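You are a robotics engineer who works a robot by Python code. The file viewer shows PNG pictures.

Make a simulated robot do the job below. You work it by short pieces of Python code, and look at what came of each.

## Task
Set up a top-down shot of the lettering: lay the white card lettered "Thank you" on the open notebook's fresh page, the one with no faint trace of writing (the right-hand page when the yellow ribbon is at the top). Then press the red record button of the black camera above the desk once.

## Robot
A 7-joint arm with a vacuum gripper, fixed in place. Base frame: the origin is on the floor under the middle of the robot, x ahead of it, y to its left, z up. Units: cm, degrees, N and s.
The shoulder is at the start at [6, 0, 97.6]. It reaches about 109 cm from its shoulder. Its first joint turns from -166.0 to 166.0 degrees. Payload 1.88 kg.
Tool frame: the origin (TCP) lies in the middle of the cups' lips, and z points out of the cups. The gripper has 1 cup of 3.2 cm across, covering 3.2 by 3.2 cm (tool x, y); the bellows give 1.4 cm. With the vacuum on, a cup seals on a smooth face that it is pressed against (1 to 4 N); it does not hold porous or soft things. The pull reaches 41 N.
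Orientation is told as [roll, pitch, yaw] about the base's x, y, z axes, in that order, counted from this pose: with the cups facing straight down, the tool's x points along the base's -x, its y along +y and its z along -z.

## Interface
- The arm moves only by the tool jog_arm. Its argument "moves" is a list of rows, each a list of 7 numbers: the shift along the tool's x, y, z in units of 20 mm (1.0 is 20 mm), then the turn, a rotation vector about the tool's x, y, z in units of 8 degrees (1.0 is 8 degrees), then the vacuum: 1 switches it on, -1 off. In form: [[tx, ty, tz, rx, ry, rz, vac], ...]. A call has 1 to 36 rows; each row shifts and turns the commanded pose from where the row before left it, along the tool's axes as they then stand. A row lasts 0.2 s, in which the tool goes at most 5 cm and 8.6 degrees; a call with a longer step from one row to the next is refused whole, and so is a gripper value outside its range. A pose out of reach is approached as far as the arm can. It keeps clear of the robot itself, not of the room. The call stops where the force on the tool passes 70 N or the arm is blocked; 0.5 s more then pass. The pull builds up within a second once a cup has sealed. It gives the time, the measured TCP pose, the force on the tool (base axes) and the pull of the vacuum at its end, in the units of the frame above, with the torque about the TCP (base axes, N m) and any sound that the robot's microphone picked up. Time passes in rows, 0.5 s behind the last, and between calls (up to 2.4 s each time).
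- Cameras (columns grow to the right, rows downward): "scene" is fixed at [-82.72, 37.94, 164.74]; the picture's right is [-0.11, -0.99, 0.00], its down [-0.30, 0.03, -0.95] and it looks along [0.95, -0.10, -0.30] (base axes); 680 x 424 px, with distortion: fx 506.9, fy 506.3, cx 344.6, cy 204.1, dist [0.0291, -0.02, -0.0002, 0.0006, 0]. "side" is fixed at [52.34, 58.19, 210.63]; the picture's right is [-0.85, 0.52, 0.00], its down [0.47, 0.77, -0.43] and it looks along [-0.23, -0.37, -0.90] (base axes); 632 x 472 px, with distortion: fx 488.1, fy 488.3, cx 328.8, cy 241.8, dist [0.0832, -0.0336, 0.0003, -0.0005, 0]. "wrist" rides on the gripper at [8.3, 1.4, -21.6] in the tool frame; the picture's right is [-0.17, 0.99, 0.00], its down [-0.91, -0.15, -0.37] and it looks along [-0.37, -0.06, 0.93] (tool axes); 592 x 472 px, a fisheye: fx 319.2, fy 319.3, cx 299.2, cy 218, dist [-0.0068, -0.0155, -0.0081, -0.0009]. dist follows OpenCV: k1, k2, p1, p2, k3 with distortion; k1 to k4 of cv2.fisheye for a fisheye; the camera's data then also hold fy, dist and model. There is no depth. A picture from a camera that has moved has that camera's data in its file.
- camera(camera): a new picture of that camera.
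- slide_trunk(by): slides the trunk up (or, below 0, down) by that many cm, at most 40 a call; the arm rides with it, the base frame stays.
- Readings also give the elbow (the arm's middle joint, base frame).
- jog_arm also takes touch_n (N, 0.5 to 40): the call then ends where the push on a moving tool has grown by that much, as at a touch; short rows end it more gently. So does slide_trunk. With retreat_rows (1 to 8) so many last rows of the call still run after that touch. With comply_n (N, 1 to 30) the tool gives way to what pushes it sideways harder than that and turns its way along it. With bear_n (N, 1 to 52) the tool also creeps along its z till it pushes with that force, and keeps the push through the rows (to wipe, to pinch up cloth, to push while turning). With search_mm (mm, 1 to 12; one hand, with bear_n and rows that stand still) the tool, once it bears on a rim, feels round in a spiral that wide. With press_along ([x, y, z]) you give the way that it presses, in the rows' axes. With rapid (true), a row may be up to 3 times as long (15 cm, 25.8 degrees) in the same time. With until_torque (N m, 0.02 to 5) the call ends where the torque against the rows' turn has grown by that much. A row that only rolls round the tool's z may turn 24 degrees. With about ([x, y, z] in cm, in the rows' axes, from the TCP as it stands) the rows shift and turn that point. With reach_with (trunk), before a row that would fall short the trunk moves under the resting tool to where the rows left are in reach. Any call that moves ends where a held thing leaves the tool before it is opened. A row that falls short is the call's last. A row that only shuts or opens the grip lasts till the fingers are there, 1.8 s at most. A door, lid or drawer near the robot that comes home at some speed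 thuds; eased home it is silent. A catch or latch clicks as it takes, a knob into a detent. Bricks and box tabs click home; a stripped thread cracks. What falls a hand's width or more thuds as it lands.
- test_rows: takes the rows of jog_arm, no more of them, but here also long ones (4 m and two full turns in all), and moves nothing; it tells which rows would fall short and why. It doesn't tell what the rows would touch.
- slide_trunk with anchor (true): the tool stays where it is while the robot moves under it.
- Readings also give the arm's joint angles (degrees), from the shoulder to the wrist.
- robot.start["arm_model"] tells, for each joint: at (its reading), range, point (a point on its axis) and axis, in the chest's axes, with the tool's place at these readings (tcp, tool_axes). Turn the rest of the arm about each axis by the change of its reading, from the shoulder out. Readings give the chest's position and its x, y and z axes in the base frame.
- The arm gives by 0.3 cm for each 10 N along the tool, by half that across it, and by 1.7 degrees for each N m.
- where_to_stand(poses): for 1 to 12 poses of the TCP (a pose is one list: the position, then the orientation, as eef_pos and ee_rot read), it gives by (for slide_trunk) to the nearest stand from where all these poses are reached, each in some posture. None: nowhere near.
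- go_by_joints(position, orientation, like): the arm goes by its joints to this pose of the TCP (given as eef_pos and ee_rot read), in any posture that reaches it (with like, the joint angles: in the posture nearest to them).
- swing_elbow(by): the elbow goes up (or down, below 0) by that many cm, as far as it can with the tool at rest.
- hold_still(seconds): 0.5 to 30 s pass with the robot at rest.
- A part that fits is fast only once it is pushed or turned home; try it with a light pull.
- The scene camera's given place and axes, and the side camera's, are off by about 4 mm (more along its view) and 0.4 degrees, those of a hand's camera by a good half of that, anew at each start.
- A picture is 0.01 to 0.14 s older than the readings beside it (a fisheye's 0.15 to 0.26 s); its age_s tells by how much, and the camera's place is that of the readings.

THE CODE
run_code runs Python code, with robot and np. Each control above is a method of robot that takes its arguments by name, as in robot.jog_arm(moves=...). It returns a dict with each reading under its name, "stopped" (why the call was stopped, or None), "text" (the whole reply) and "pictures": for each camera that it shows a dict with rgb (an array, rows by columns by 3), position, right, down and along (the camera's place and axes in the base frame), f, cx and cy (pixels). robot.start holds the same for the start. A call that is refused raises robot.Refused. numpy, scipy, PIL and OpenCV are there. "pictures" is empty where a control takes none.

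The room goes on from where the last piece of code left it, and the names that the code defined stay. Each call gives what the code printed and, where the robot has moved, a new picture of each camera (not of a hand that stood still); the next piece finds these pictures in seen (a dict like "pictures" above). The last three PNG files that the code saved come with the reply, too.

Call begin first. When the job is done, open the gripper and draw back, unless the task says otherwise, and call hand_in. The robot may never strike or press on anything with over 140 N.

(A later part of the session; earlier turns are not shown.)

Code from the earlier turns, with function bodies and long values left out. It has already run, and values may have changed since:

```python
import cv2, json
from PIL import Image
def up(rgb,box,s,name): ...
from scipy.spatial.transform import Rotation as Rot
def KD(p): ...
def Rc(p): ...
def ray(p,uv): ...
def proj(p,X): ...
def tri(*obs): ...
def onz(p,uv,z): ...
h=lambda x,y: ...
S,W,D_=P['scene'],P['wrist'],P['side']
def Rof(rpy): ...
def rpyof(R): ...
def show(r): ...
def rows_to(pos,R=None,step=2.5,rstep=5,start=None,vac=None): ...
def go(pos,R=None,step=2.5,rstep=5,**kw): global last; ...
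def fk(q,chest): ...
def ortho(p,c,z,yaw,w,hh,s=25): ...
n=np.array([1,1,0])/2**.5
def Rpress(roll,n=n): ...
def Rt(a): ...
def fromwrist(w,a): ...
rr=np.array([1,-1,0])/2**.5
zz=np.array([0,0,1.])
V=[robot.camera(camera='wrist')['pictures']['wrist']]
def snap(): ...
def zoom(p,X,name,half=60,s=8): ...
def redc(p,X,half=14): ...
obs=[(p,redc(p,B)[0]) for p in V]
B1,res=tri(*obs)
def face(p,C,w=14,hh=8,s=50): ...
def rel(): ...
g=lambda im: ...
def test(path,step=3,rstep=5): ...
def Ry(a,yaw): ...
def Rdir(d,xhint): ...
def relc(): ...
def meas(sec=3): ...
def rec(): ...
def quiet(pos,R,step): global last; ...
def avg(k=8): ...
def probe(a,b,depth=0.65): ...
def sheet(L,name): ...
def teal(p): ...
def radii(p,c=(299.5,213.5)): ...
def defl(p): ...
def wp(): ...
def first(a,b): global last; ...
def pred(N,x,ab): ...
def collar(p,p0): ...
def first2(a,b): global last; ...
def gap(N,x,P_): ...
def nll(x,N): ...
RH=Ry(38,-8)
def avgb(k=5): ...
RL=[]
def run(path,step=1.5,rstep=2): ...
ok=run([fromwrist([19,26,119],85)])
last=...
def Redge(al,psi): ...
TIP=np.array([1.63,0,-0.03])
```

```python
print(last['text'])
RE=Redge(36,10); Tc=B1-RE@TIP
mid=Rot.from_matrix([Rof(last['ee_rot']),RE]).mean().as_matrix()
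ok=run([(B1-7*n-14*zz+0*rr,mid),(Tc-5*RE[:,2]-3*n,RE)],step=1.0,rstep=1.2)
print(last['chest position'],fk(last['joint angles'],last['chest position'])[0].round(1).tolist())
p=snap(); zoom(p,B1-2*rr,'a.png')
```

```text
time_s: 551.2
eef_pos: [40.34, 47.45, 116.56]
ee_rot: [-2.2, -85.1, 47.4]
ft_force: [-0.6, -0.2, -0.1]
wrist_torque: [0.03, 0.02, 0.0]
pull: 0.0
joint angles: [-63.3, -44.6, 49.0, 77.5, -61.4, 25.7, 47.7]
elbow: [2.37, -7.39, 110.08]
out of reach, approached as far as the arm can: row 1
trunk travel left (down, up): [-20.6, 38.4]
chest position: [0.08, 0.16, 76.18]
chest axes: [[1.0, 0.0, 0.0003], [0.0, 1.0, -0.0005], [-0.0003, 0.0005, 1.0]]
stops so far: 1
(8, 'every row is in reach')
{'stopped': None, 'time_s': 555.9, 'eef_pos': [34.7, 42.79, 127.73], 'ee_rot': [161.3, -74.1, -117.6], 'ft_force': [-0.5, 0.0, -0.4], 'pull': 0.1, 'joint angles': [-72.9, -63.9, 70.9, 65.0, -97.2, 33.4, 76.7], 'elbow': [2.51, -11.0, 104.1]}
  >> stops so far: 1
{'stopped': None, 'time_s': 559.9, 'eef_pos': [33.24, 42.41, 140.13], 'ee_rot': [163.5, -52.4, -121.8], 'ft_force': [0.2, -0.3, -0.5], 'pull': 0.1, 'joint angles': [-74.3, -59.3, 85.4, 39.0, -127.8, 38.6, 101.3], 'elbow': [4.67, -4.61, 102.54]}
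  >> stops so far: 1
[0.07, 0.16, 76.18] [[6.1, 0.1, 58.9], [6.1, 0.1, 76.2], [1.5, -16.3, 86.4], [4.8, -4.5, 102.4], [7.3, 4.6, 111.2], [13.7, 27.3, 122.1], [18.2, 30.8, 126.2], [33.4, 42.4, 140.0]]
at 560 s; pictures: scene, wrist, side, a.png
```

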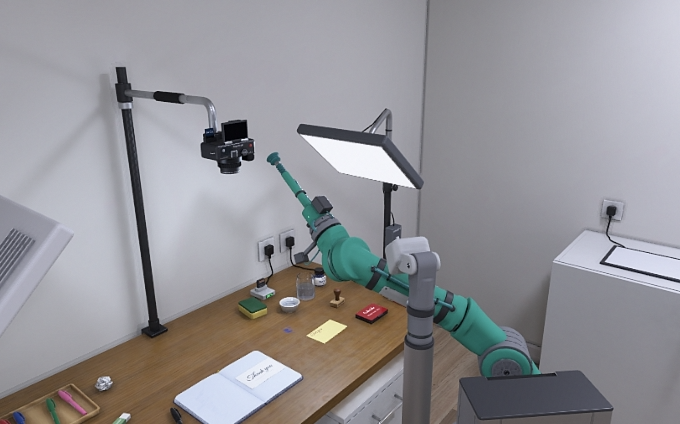

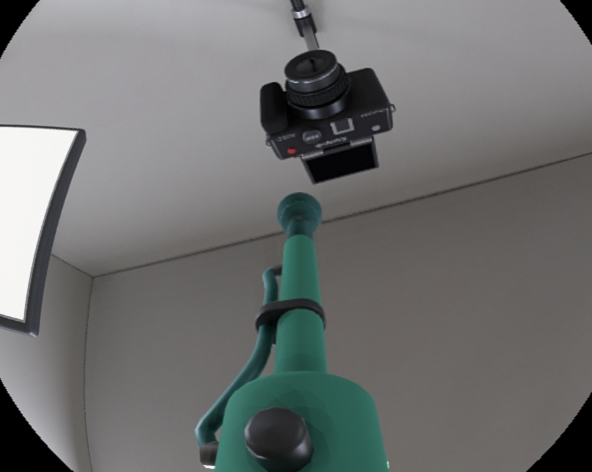

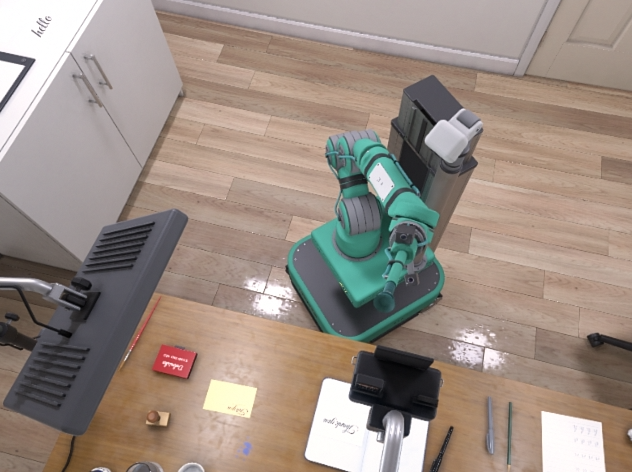

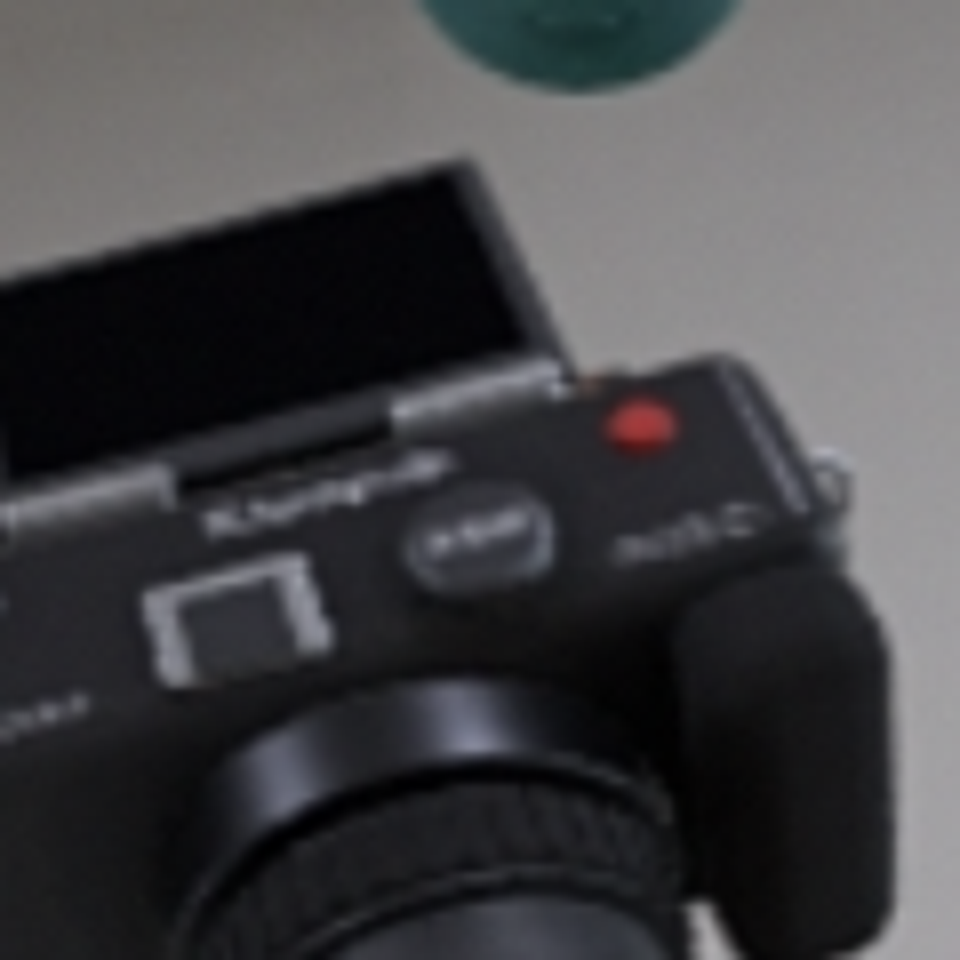

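```python
xE,yE,zE=RE.T
U=[V[-1]]
for off in (-4*zE-2*n+4*rr, -4*zE-2*n-2.0*rr+2*zz, -3*zE-1*n+1*zz, -2.0*zE-0.5*n):
    if not run([(Tc+off,RE)],step=0.7): break
    U.append(snap())
ob=[(p,redc(p,B1,9)[0]) for p in U]
print(tri(*ob))
for p,uv in ob: print(uv.round(1),(uv-proj(p,B1)[0]).round(1))
Ball,res=tri(*ob,*obs); print(Ball,res,((Ball-B1)@n).round(2),((Ball-B1)@rr).round(2),(Ball-B1)[2].round(2))
zoom(U[-1],B1,'a.png',half=45,s=10)
```

```text
(2, 'every row is in reach')
{'stopped': None, 'time_s': 562.1, 'eef_pos': [37.79, 40.76, 140.81], 'ee_rot': [163.2, -53.1, -121.8], 'ft_force': [0.8, -0.5, 0.5], 'pull': 0.0, 'joint angles': [-64.4, -58.4, 85.0, 37.2, -125.0, 28.4, 108.9], 'elbow': [4.01, -3.84, 102.64]}
  >> stops so far: 1
(2, 'every row is in reach')
{'stopped': None, 'time_s': 565.0, 'eef_pos': [33.46, 44.73, 142.59], 'ee_rot': [163.6, -52.6, -121.7], 'ft_force': [-0.3, 0.4, 0.3], 'pull': 0.0, 'joint angles': [-75.1, -50.2, 79.5, 34.4, -125.6, 38.3, 98.4], 'elbow': [5.47, -1.98, 104.33]}
  >> stops so far: 1
(1, 'every row is in reach')
{'stopped': None, 'time_s': 566.9, 'eef_pos': [36.29, 44.84, 142.27], 'ee_rot': [163.0, -52.8, -121.1], 'ft_force': [0.0, -0.8, -0.3], 'pull': 0.1, 'joint angles': [-70.2, -48.8, 79.9, 32.7, -125.0, 33.7, 103.4], 'elbow': [5.73, -1.11, 104.34]}
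  >> stops so far: 1
(1, 'every row is in reach')
{'stopped': None, 'time_s': 568.9, 'eef_pos': [37.11, 45.6, 141.9], 'ee_rot': [163.0, -52.8, -121.1], 'ft_force': [0.1, 0.6, -0.3], 'pull': 0.1, 'joint angles': [-69.3, -47.4, 80.5, 31.3, -125.8, 33.2, 105.1], 'elbow': [5.87, -0.26, 104.2]}
  >> stops so far: 1
(array([ 39.38,  47.74, 141.81]), [0.03, 0.11, 0.02, 0.1, 0.09])
[291.3 150.3] [-0.3  0.6]
[340.2 149.2] [0.3 2.1]
[263.9 153.1] [-0.2  1. ]
[290.  166.9] [-0.7 -0.1]
[293.9 180. ] [1.2 0.7]
[ 39.33  47.71 141.73] [0.02, 0.12, 0.03, 0.09, 0.09, 0.07, 0.12, 0.11, 0.06, 0.04] -0.09 0.01 -0.01
at 569 s; pictures: scene, wrist, side, a.png
```

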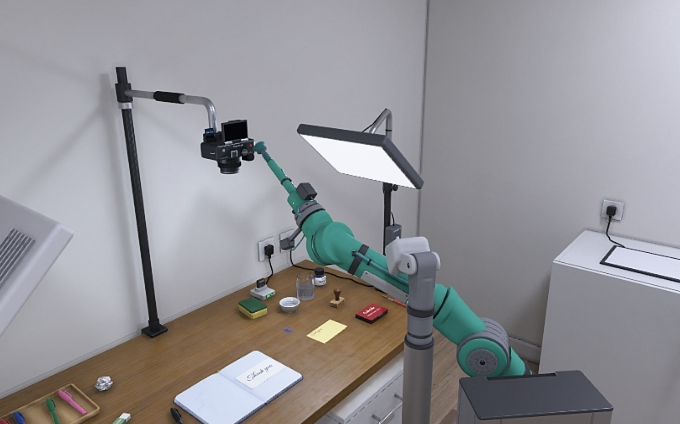

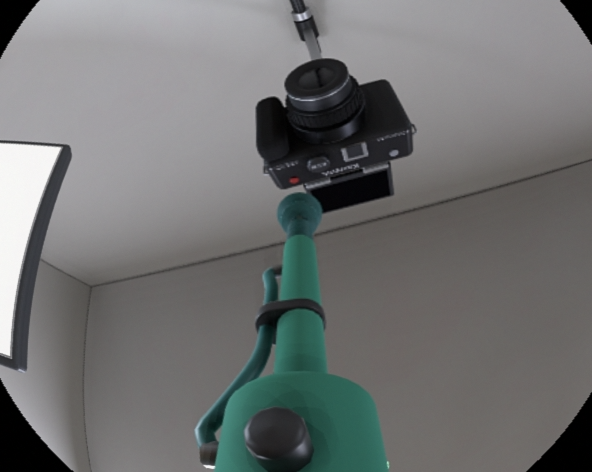

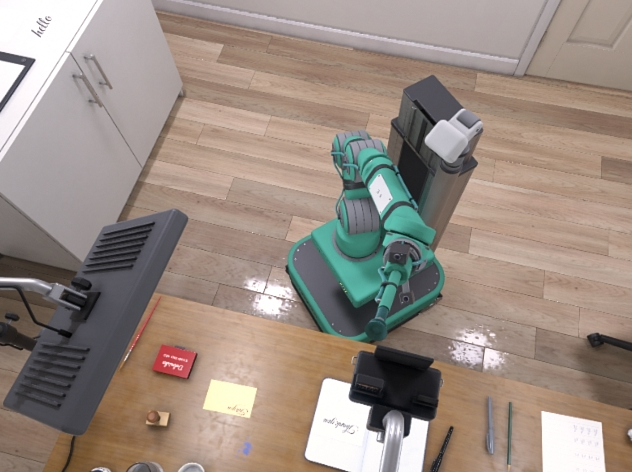

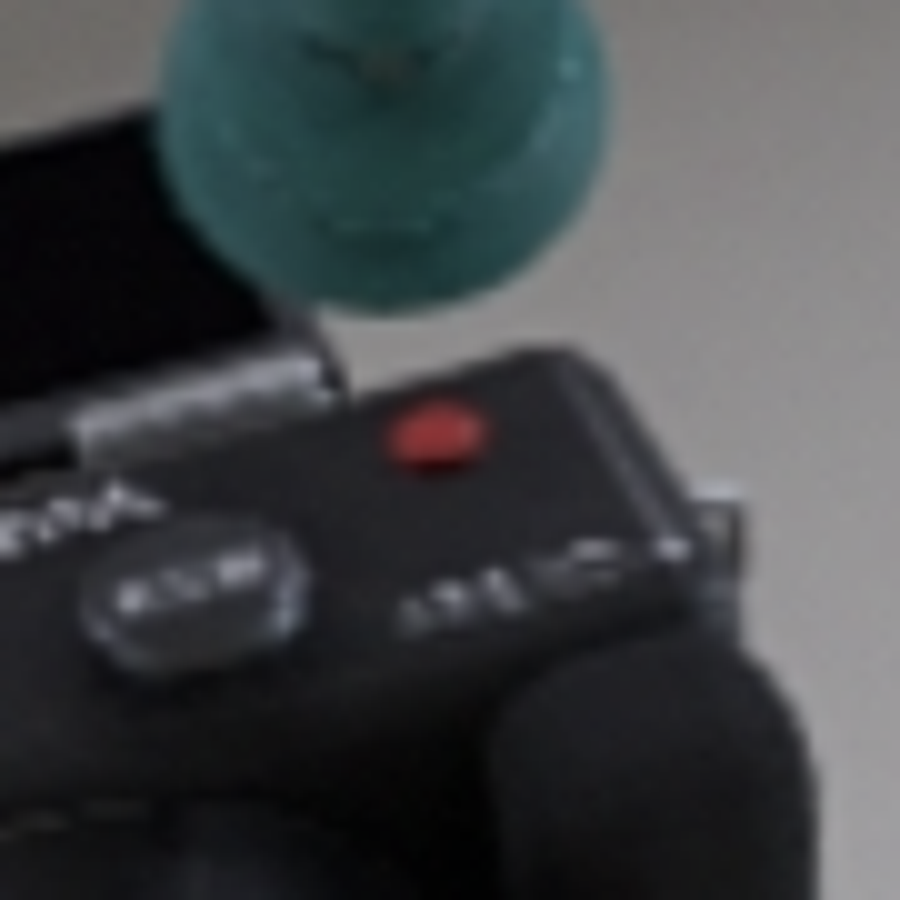

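```python
Bc=np.array([39.36,47.73,141.77]); Bt=Bc-0.08*n; Tc=Bt-RE@TIP
def status(tag=''):
    R=Rof(last['ee_rot']); tip=np.array(last['eef_pos'])+R@TIP; d=tip-Bt
    land=d-R[:,2]*(d@n)/(R[:,2]@n)
    print(tag,'tip gap n %.2f'%(d@n),'landing r,z (%.2f,%.2f)'%(land@rr,land[2]),'F',last['ft_force'],'j',last['joint angles'][1:6],last['stopped'] or '')
def look(name=None):
    p=snap(); 
    if name:
        im=cv2.resize(g(p['rgb'][160:240,255:335]),None,fx=11,fy=11,interpolation=cv2.INTER_CUBIC)
        R=Rof(last['ee_rot'])
        for X,c in ((np.array(last['eef_pos'])+R@TIP,(255,255,0)),(Bt,(0,255,0))):
            u=(proj(p,X)[0]-[255,160]+.5)*11; cv2.circle(im,tuple(int(v) for v in u),4,c,-1)
        Image.fromarray(im).save(name)
    return p
print(test([(Tc+2.6*zE+0.3*xE,RE)],step=0.5))
quiet(Tc-1.3*zE,RE,0.3); status(); p=look('a.png'); print(redc(p,Bc,8)[0]-proj(p,Bc)[0])
quiet(Tc-0.45*zE,RE,0.2); status(); pre=look('b.png')
```

```text
(11, 'every row is in reach')
 tip gap n -0.96 landing r,z (-0.10,0.03) F [0.6, 0.7, -0.1] j [-44.6, 79.4, 29.4, -126.2, 32.4] 
[ 0.66082466 -0.62951913]
 tip gap n -0.44 landing r,z (0.14,0.00) F [-0.5, 0.1, -0.2] j [-42.8, 77.2, 29.4, -124.2, 31.5]
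at 573 s; pictures: scene, wrist, side, a.png, b.png
```

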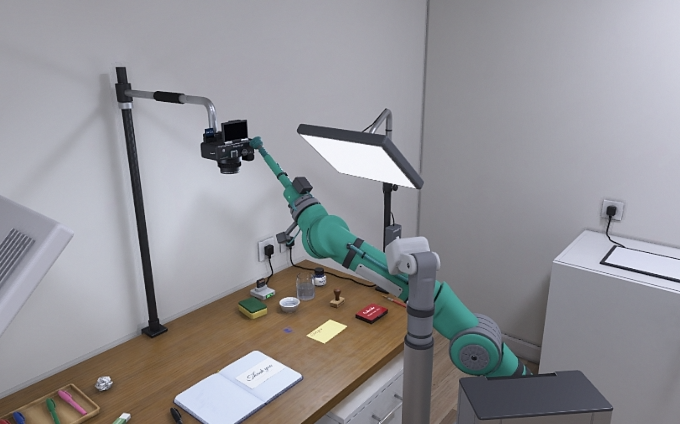

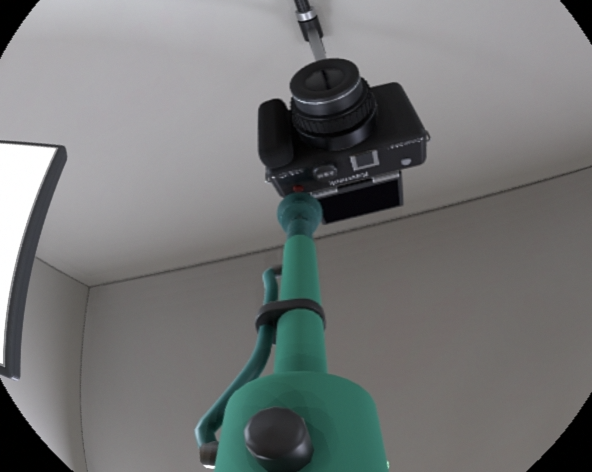

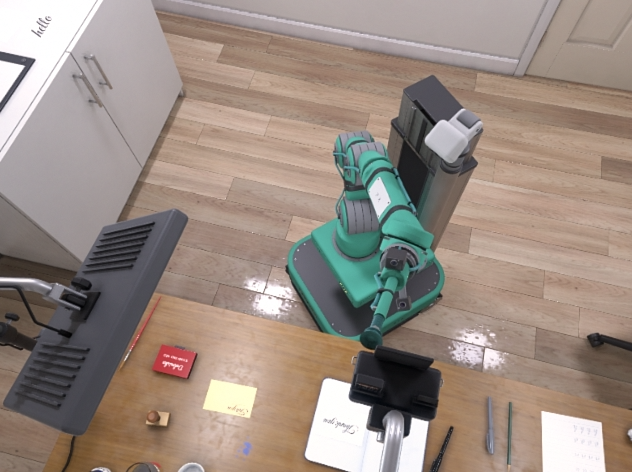

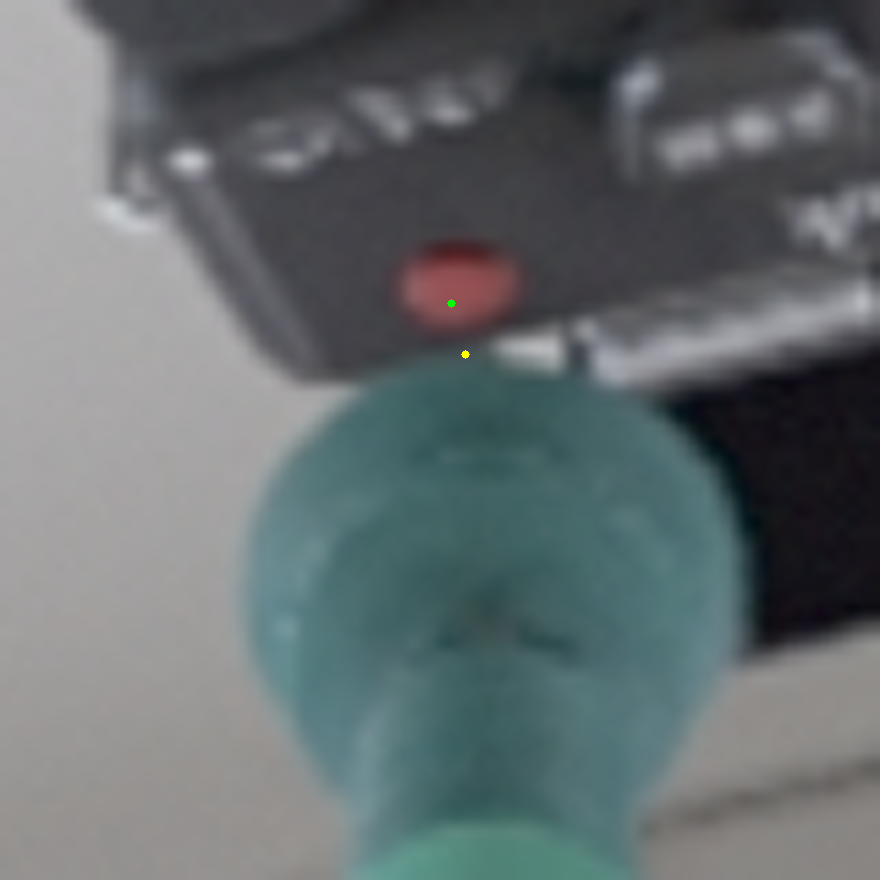

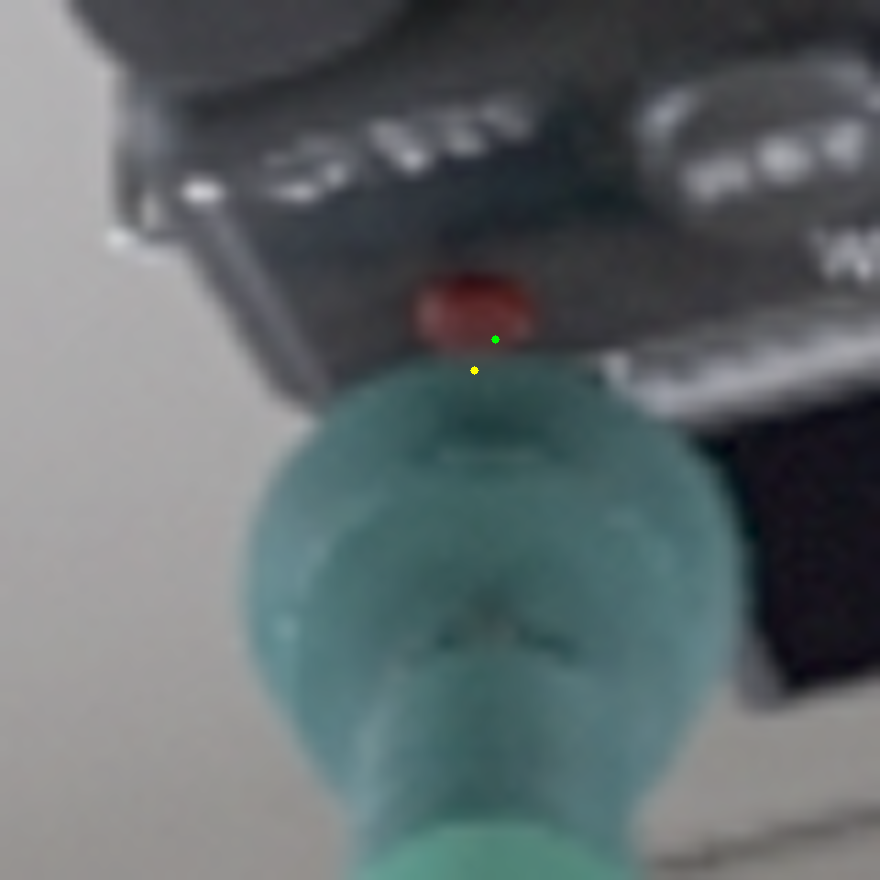

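```python
def mark(p,name):
    im=cv2.resize(g(p['rgb'][160:240,255:335]),None,fx=11,fy=11,interpolation=cv2.INTER_CUBIC)
    cv2.circle(im,(465,354),4,(255,255,0),-1); Image.fromarray(im).save(name)
SEQ=[]
mv=[0.025,0.035,0.1]
for k in range(5):
    last=robot.jog_arm(moves=[[mv[0]/2,mv[1]/2,mv[2]/2,0,0,0,-1]]*2); p=wp(); c=collar(p,pre); SEQ.append((0,0,0,p))
    status(); print('   collar',c.round(2))
    mv=[0,0,0.065]
    if c[1]>0.3: break
sheet([(0,0,0,pre)]+SEQ,'a.png'); mark(p,'b.png')
```

```text
tip gap n -0.23 landing r,z (0.03,0.03) F [-0.7, -0.9, -0.2] j [-42.2, 76.8, 29.1, -124.1, 31.4] 
   collar [ 0.1  -0.08]
 tip gap n -0.02 landing r,z (0.03,-0.03) F [0.6, 1.2, -0.6] j [-41.9, 76.7, 29.0, -124.1, 31.4] 
   collar [ 0.16 -0.03]
 tip gap n 0.13 landing r,z (0.03,-0.02) F [-0.8, 0.2, -0.2] j [-41.4, 76.3, 28.7, -123.9, 31.2] 
   collar [ 0.1  -0.05]
 tip gap n 0.28 landing r,z (0.06,-0.23) F [0.0, -0.7, 0.7] j [-41.1, 76.2, 28.6, -123.9, 31.2] 
   collar [0.2  0.05]
 tip gap n 0.11 landing r,z (0.17,0.07) F [-0.8, -0.3, -0.3] j [-40.8, 76.0, 28.5, -123.8, 31.0] 
   collar [0.31 1.1 ]
at 577 s; pictures: scene, wrist, side, a.png, b.png
```

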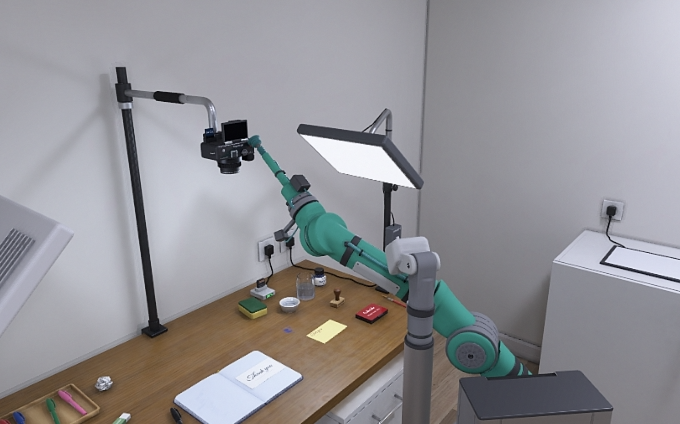

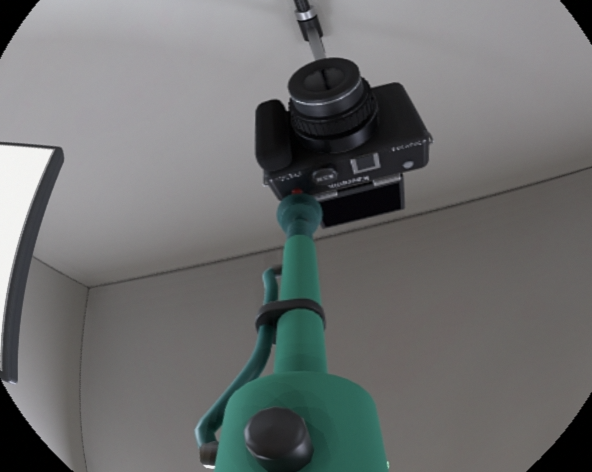

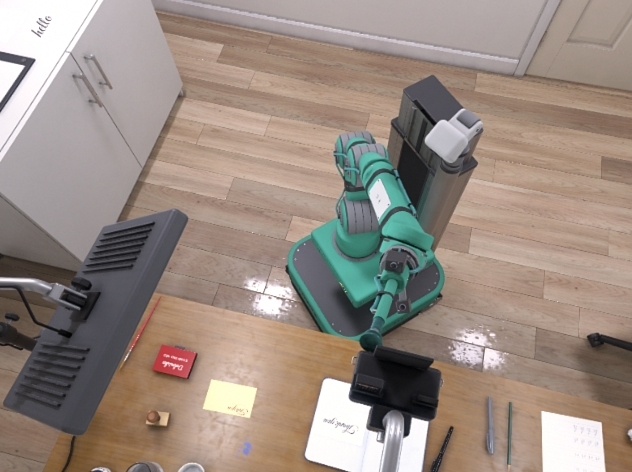

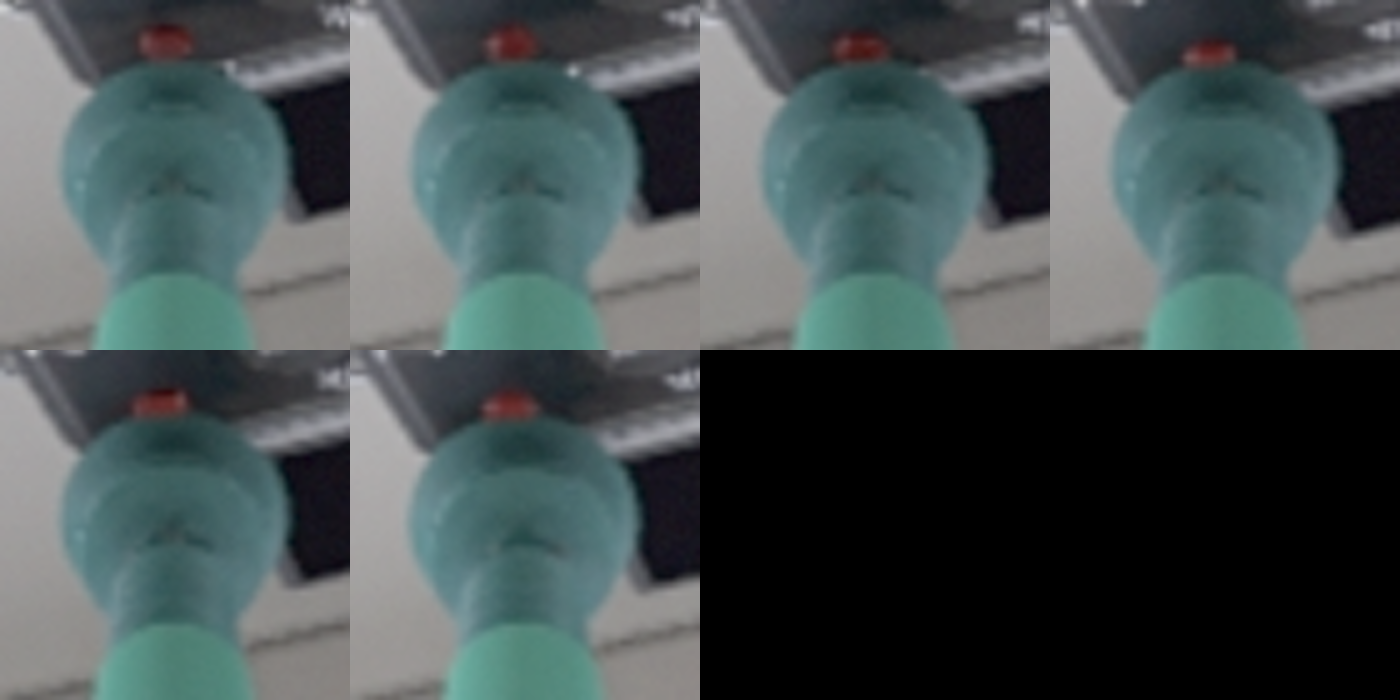

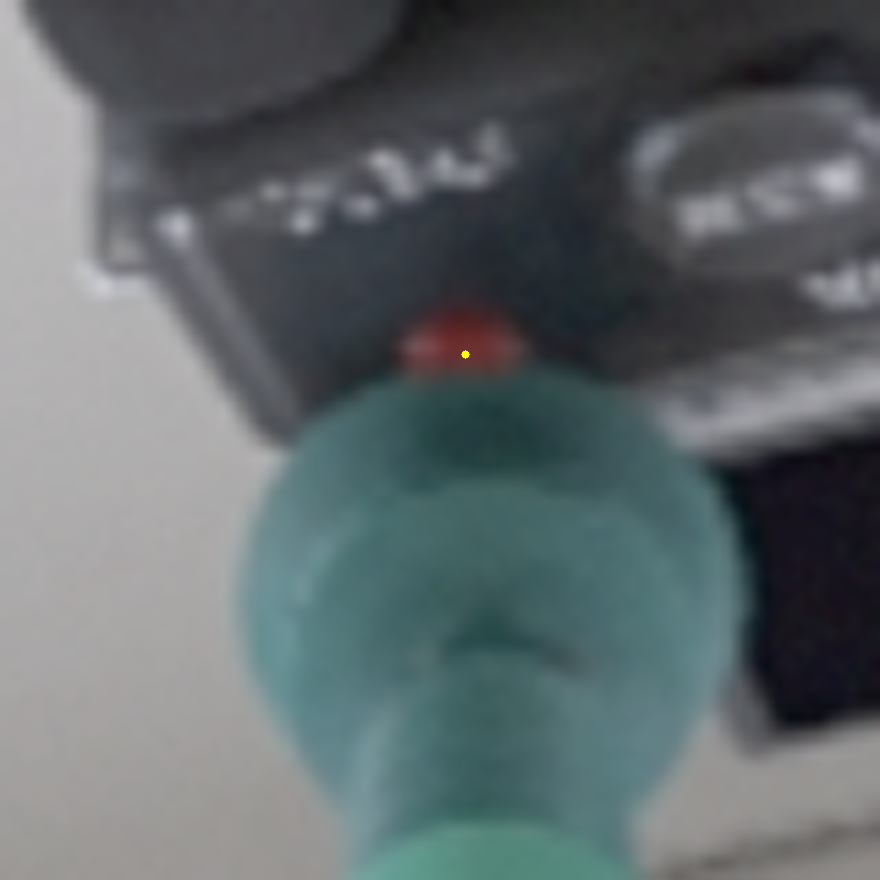

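```python
def multi(k=5):
    ps=[wp() for i in range(k)]; q=dict(ps[-1]); q['rgb']=np.mean([p['rgb'].astype(np.float32) for p in ps],0); return q
M0=multi()
last=robot.jog_arm(moves=[[0.0075,0,0.053,0,0,0,-1]]*16+[[0,0,0,0,0,0,-1]]*2,touch_n=12); print(last['text']); status()
F=np.array(last['ft_force']); print('F n,r,z',(F@n).round(1),(F@rr).round(1),F[2])
M1=multi(); print('collar',collar(M1,pre))
last=robot.jog_arm(moves=[[-0.02,0,-0.2,0,0,0,-1]]*8); print(last['text']); status()
M2=multi()
tiles=[cv2.resize(g(np.clip(p['rgb'][165:235,262:342],0,255)),None,fx=8,fy=8,interpolation=cv2.INTER_CUBIC) for p in (pre,M0,M1,M2)]
Image.fromarray(np.vstack([np.hstack(tiles[:2]),np.hstack(tiles[2:])])).save('a.png')
```

```text
time_s: 580.5
eef_pos: [40.03, 47.69, 144.43]
ee_rot: [163.3, -53.3, -121.8]
ft_force: [-5.3, -4.7, 1.1]
mean force: [-5.28, -4.62, 1.35]
wrist_torque: [-0.14, 0.1, 0.03]
pull: 0.1
joint angles: [-66.1, -36.8, 72.9, 26.8, -122.2, 29.5, 104.4]
elbow: [7.11, 2.84, 105.82]
joints allow a turn about the tool's z of: [80.0, -300.0]
trunk travel left (down, up): [-20.6, 38.4]
chest position: [0.03, 0.13, 76.19]
chest axes: [[1.0, 0.0, 0.0009], [0.0, 1.0, -0.0001], [-0.0009, 0.0001, 1.0]]
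heard: click
stops so far: 1
 tip gap n 1.45 landing r,z (0.09,0.32) F [-5.3, -4.7, 1.1] j [-36.8, 72.9, 26.8, -122.2, 29.5] 
F n,r,z -7.1 -0.4 1.1
collar [0.5760291  7.77523925]
time_s: 582.5
eef_pos: [38.12, 46.22, 142.54]
ee_rot: [163.4, -53.3, -122.0]
ft_force: [0.6, -0.3, -0.4]
wrist_torque: [0.01, 0.0, 0.02]
pull: 0.1
joint angles: [-68.1, -44.3, 78.3, 29.9, -124.3, 31.9, 104.2]
elbow: [6.22, 0.42, 104.68]
joints allow a turn about the tool's z of: [80.0, -290.0]
trunk travel left (down, up): [-20.6, 38.4]
chest position: [0.08, 0.17, 76.18]
chest axes: [[1.0, 0.0, 0.0003], [0.0, 1.0, -0.0006], [-0.0003, 0.0006, 1.0]]
stops so far: 1
 tip gap n -0.94 landing r,z (0.09,0.11) F [0.6, -0.3, -0.4] j [-44.3, 78.3, 29.9, -124.3, 31.9]
at 582 s; pictures: scene, wrist, side, a.png
```

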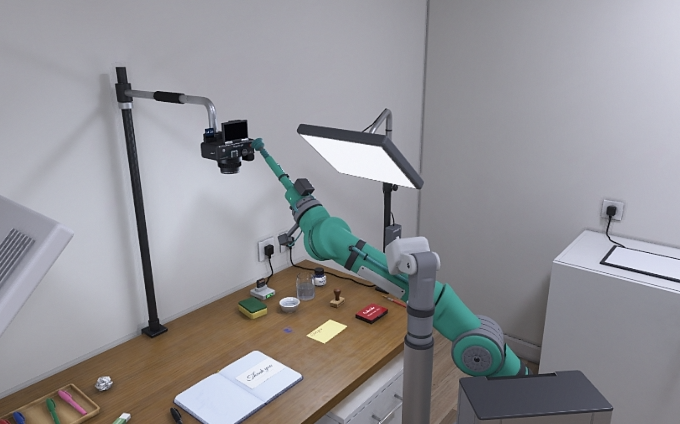

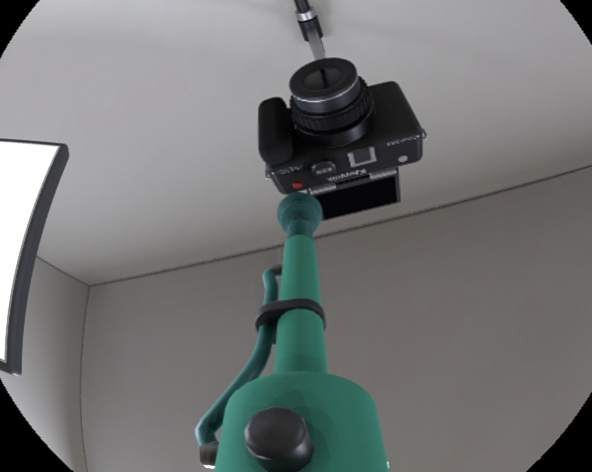

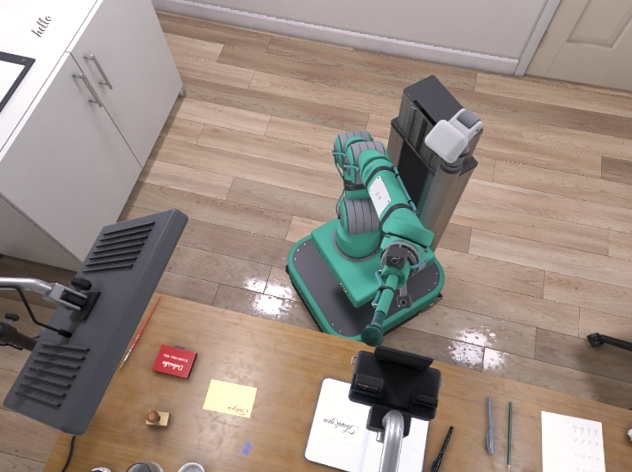

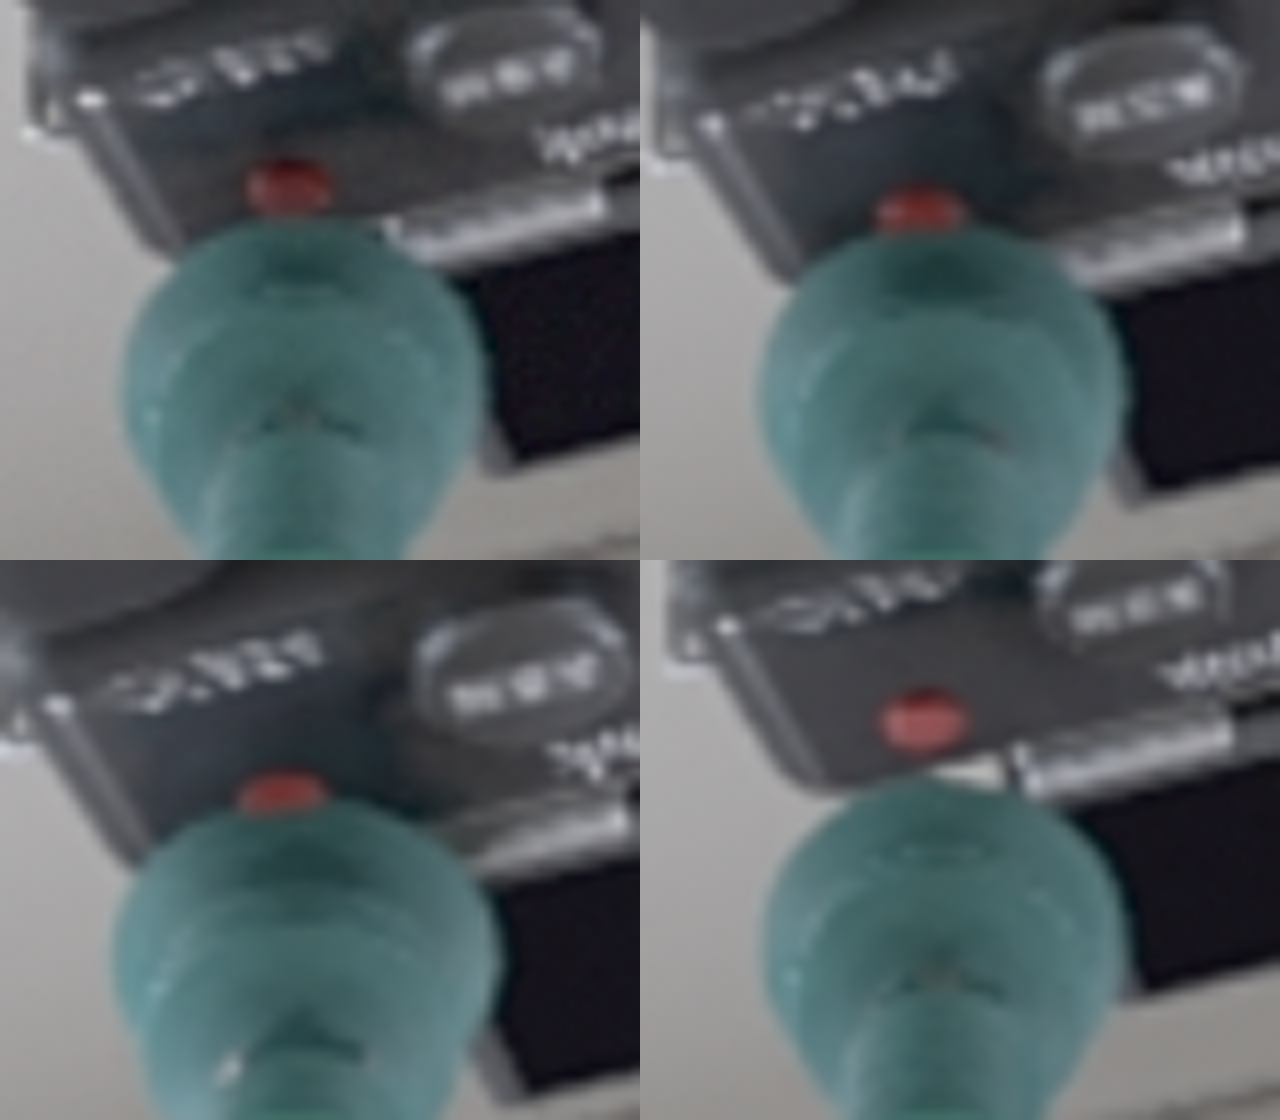

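```python
ok=run([(Tc-5*zE-3*n,RE),(B1-7*n-14*zz,mid),fromwrist([20,25,120],85),fromwrist([25,24,124],50),fromwrist([34,22,123],15)],step=1.3,rstep=1.8)
if ok:
    Wf=wp(); Image.fromarray(ortho(Wf,(38,54),75.2,45,40,30)).save('a.png')
    ok=run([(np.array([40,6,97.]),Rof([0,0,5]))],step=1.5,rstep=2)
sc=robot.camera(camera='scene')['pictures']['scene']; sd=robot.camera(camera='side')['pictures']['side']
Image.fromarray(np.vstack([S['rgb'][230:424,0:460],sc['rgb'][230:424,0:460]])).resize((1150,970),Image.BICUBIC).save('b.png')
Image.fromarray(np.vstack([D_['rgb'][200:472],sd['rgb'][200:472]])).resize((1264,1088),Image.BICUBIC).save('c.png')
```

```text
(22, 'every row is in reach')
{'stopped': None, 'time_s': 584.1, 'eef_pos': [33.29, 42.18, 140.2], 'ee_rot': [163.1, -52.9, -121.2], 'ft_force': [-0.2, 0.1, 0.2], 'pull': 0.1, 'joint angles': [-73.6, -59.7, 85.0, 39.6, -126.5, 37.3, 101.2], 'elbow': [4.78, -5.0, 102.58]}
  >> stops so far: 1
{'stopped': None, 'time_s': 586.9, 'eef_pos': [34.69, 42.72, 127.68], 'ee_rot': [162.8, -73.4, -119.0], 'ft_force': [-0.3, 0.8, -0.5], 'pull': 0.0, 'joint angles': [-72.6, -65.2, 73.0, 64.3, -98.6, 32.9, 78.1], 'elbow': [2.63, -10.81, 103.94]}
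  >> stops so far: 1
{'stopped': None, 'time_s': 589.7, 'eef_pos': [41.47, 46.63, 117.34], 'ee_rot': [0.2, -84.7, 44.7], 'ft_force': [-0.1, 0.7, 0.9], 'pull': 0.2, 'joint angles': [-61.0, -43.0, 46.1, 78.3, -55.9, 24.5, 43.1], 'elbow': [1.99, -7.09, 110.54]}
  >> stops so far: 1
{'stopped': None, 'time_s': 594.1, 'eef_pos': [41.52, 40.59, 104.37], 'ee_rot': [0.5, -49.9, 44.4], 'ft_force': [-0.9, -0.6, 0.6], 'pull': 0.0, 'joint angles': [-51.7, -29.4, 27.6, 82.0, -22.4, 58.7, -6.7], 'elbow': [1.56, -5.05, 113.75]}
  >> stops so far: 1
{'stopped': None, 'time_s': 598.5, 'eef_pos': [39.76, 27.7, 93.44], 'ee_rot': [-0.4, -15.0, 45.2], 'ft_force': [0.6, -0.1, 0.0], 'pull': 0.0, 'joint angles': [-38.2, -19.2, 21.0, 81.8, -28.3, 97.7, -36.8], 'elbow': [4.56, -1.37, 115.23]}
  >> stops so far: 1
(8, 'every row is in reach')
{'stopped': None, 'time_s': 603.3, 'eef_pos': [39.99, 5.88, 97.02], 'ee_rot': [0.4, -0.1, 5.2], 'ft_force': [-0.1, 0.7, -0.1], 'pull': 0.0, 'joint angles': [-9.5, -15.2, 12.7, 80.2, -45.2, 127.8, -41.2], 'elbow': [3.71, -0.26, 115.56]}
  >> stops so far: 1
at 603 s; pictures: scene, wrist, side, a.png, b.png, c.png
```

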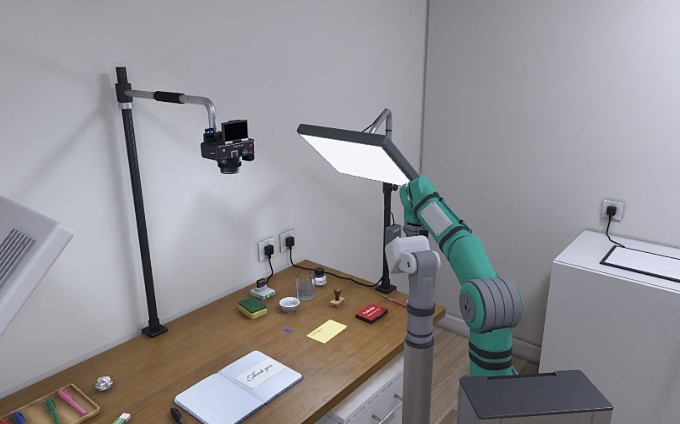

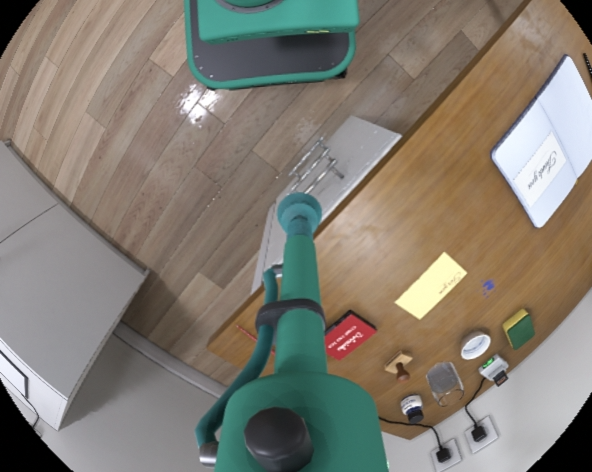

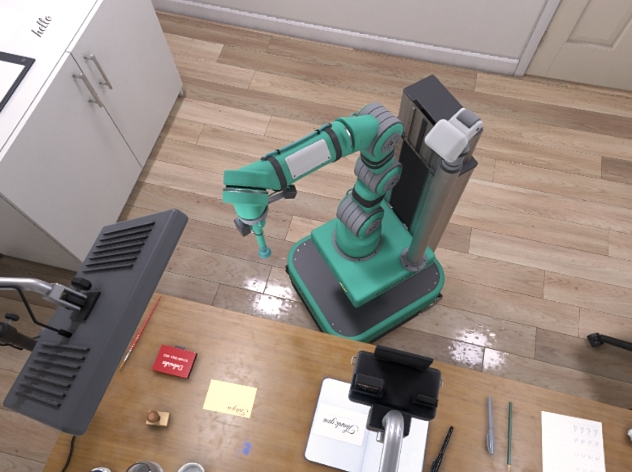

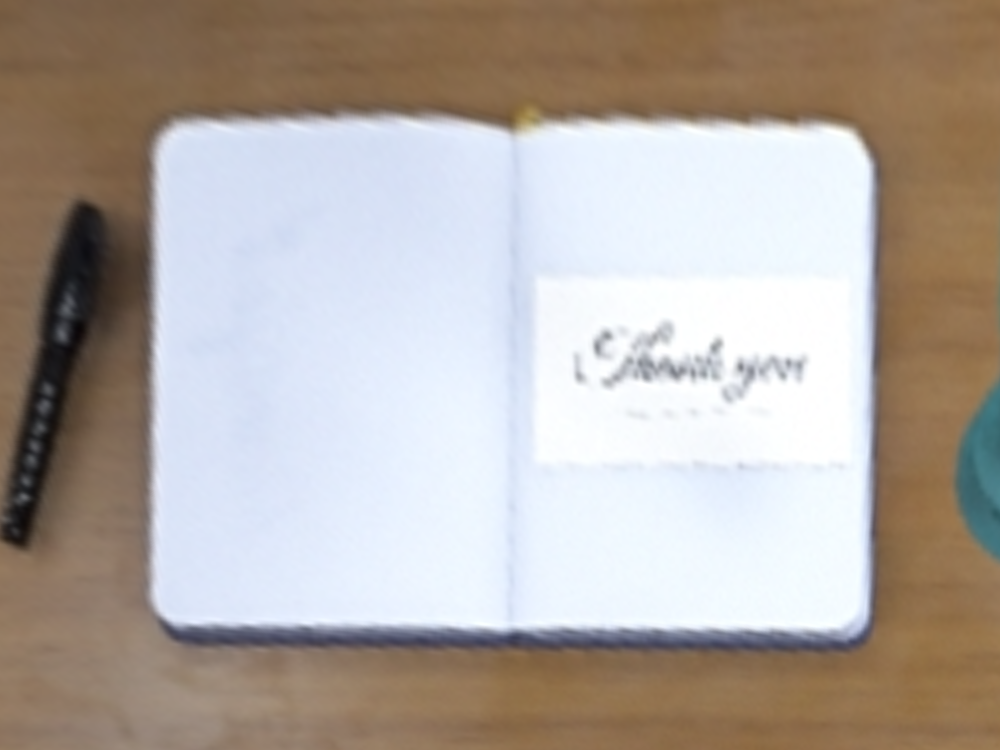

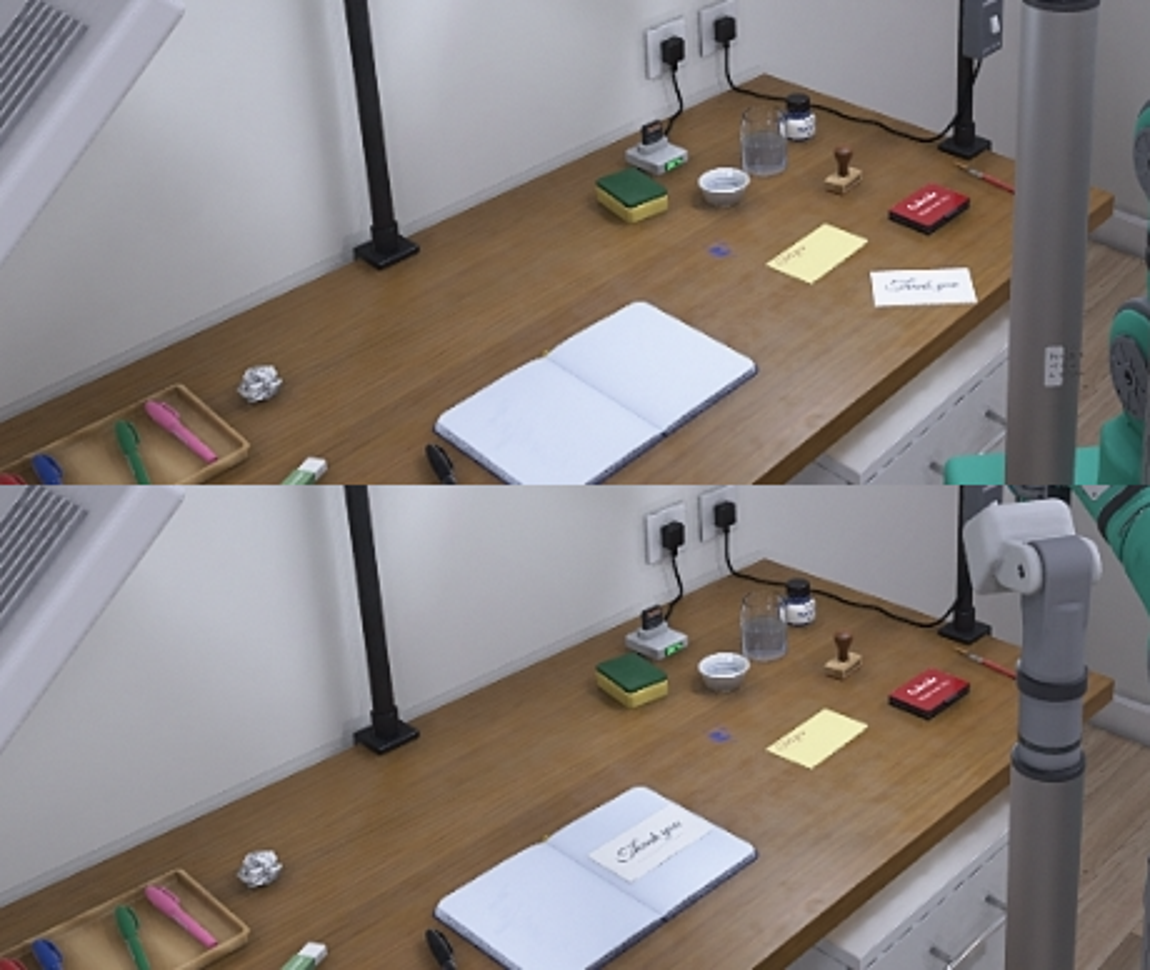

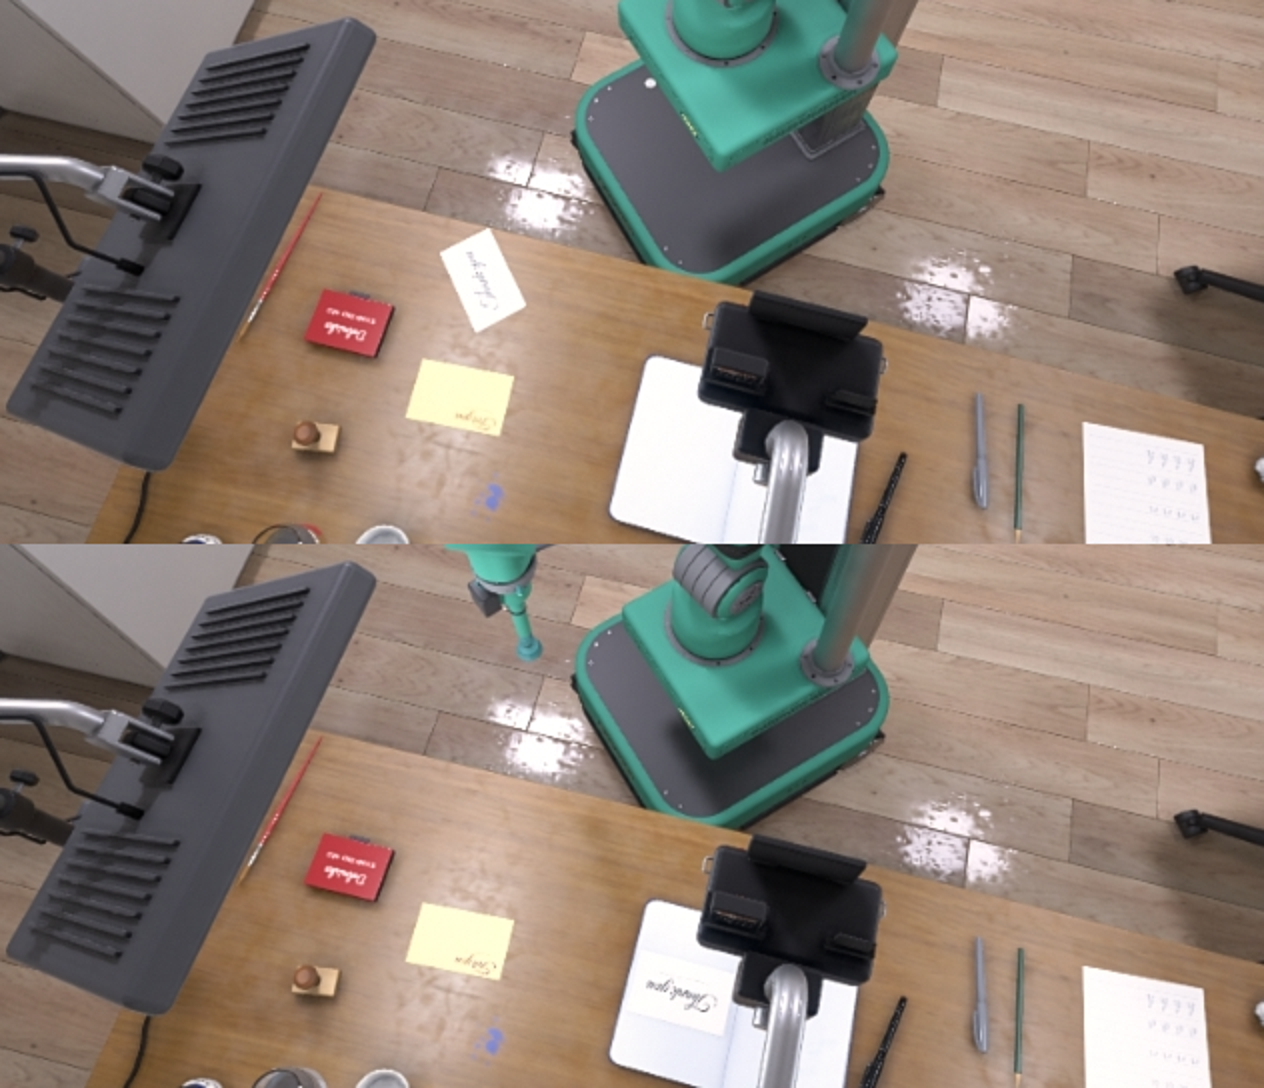

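Request:
hand_in()

```text
Handed in.
```

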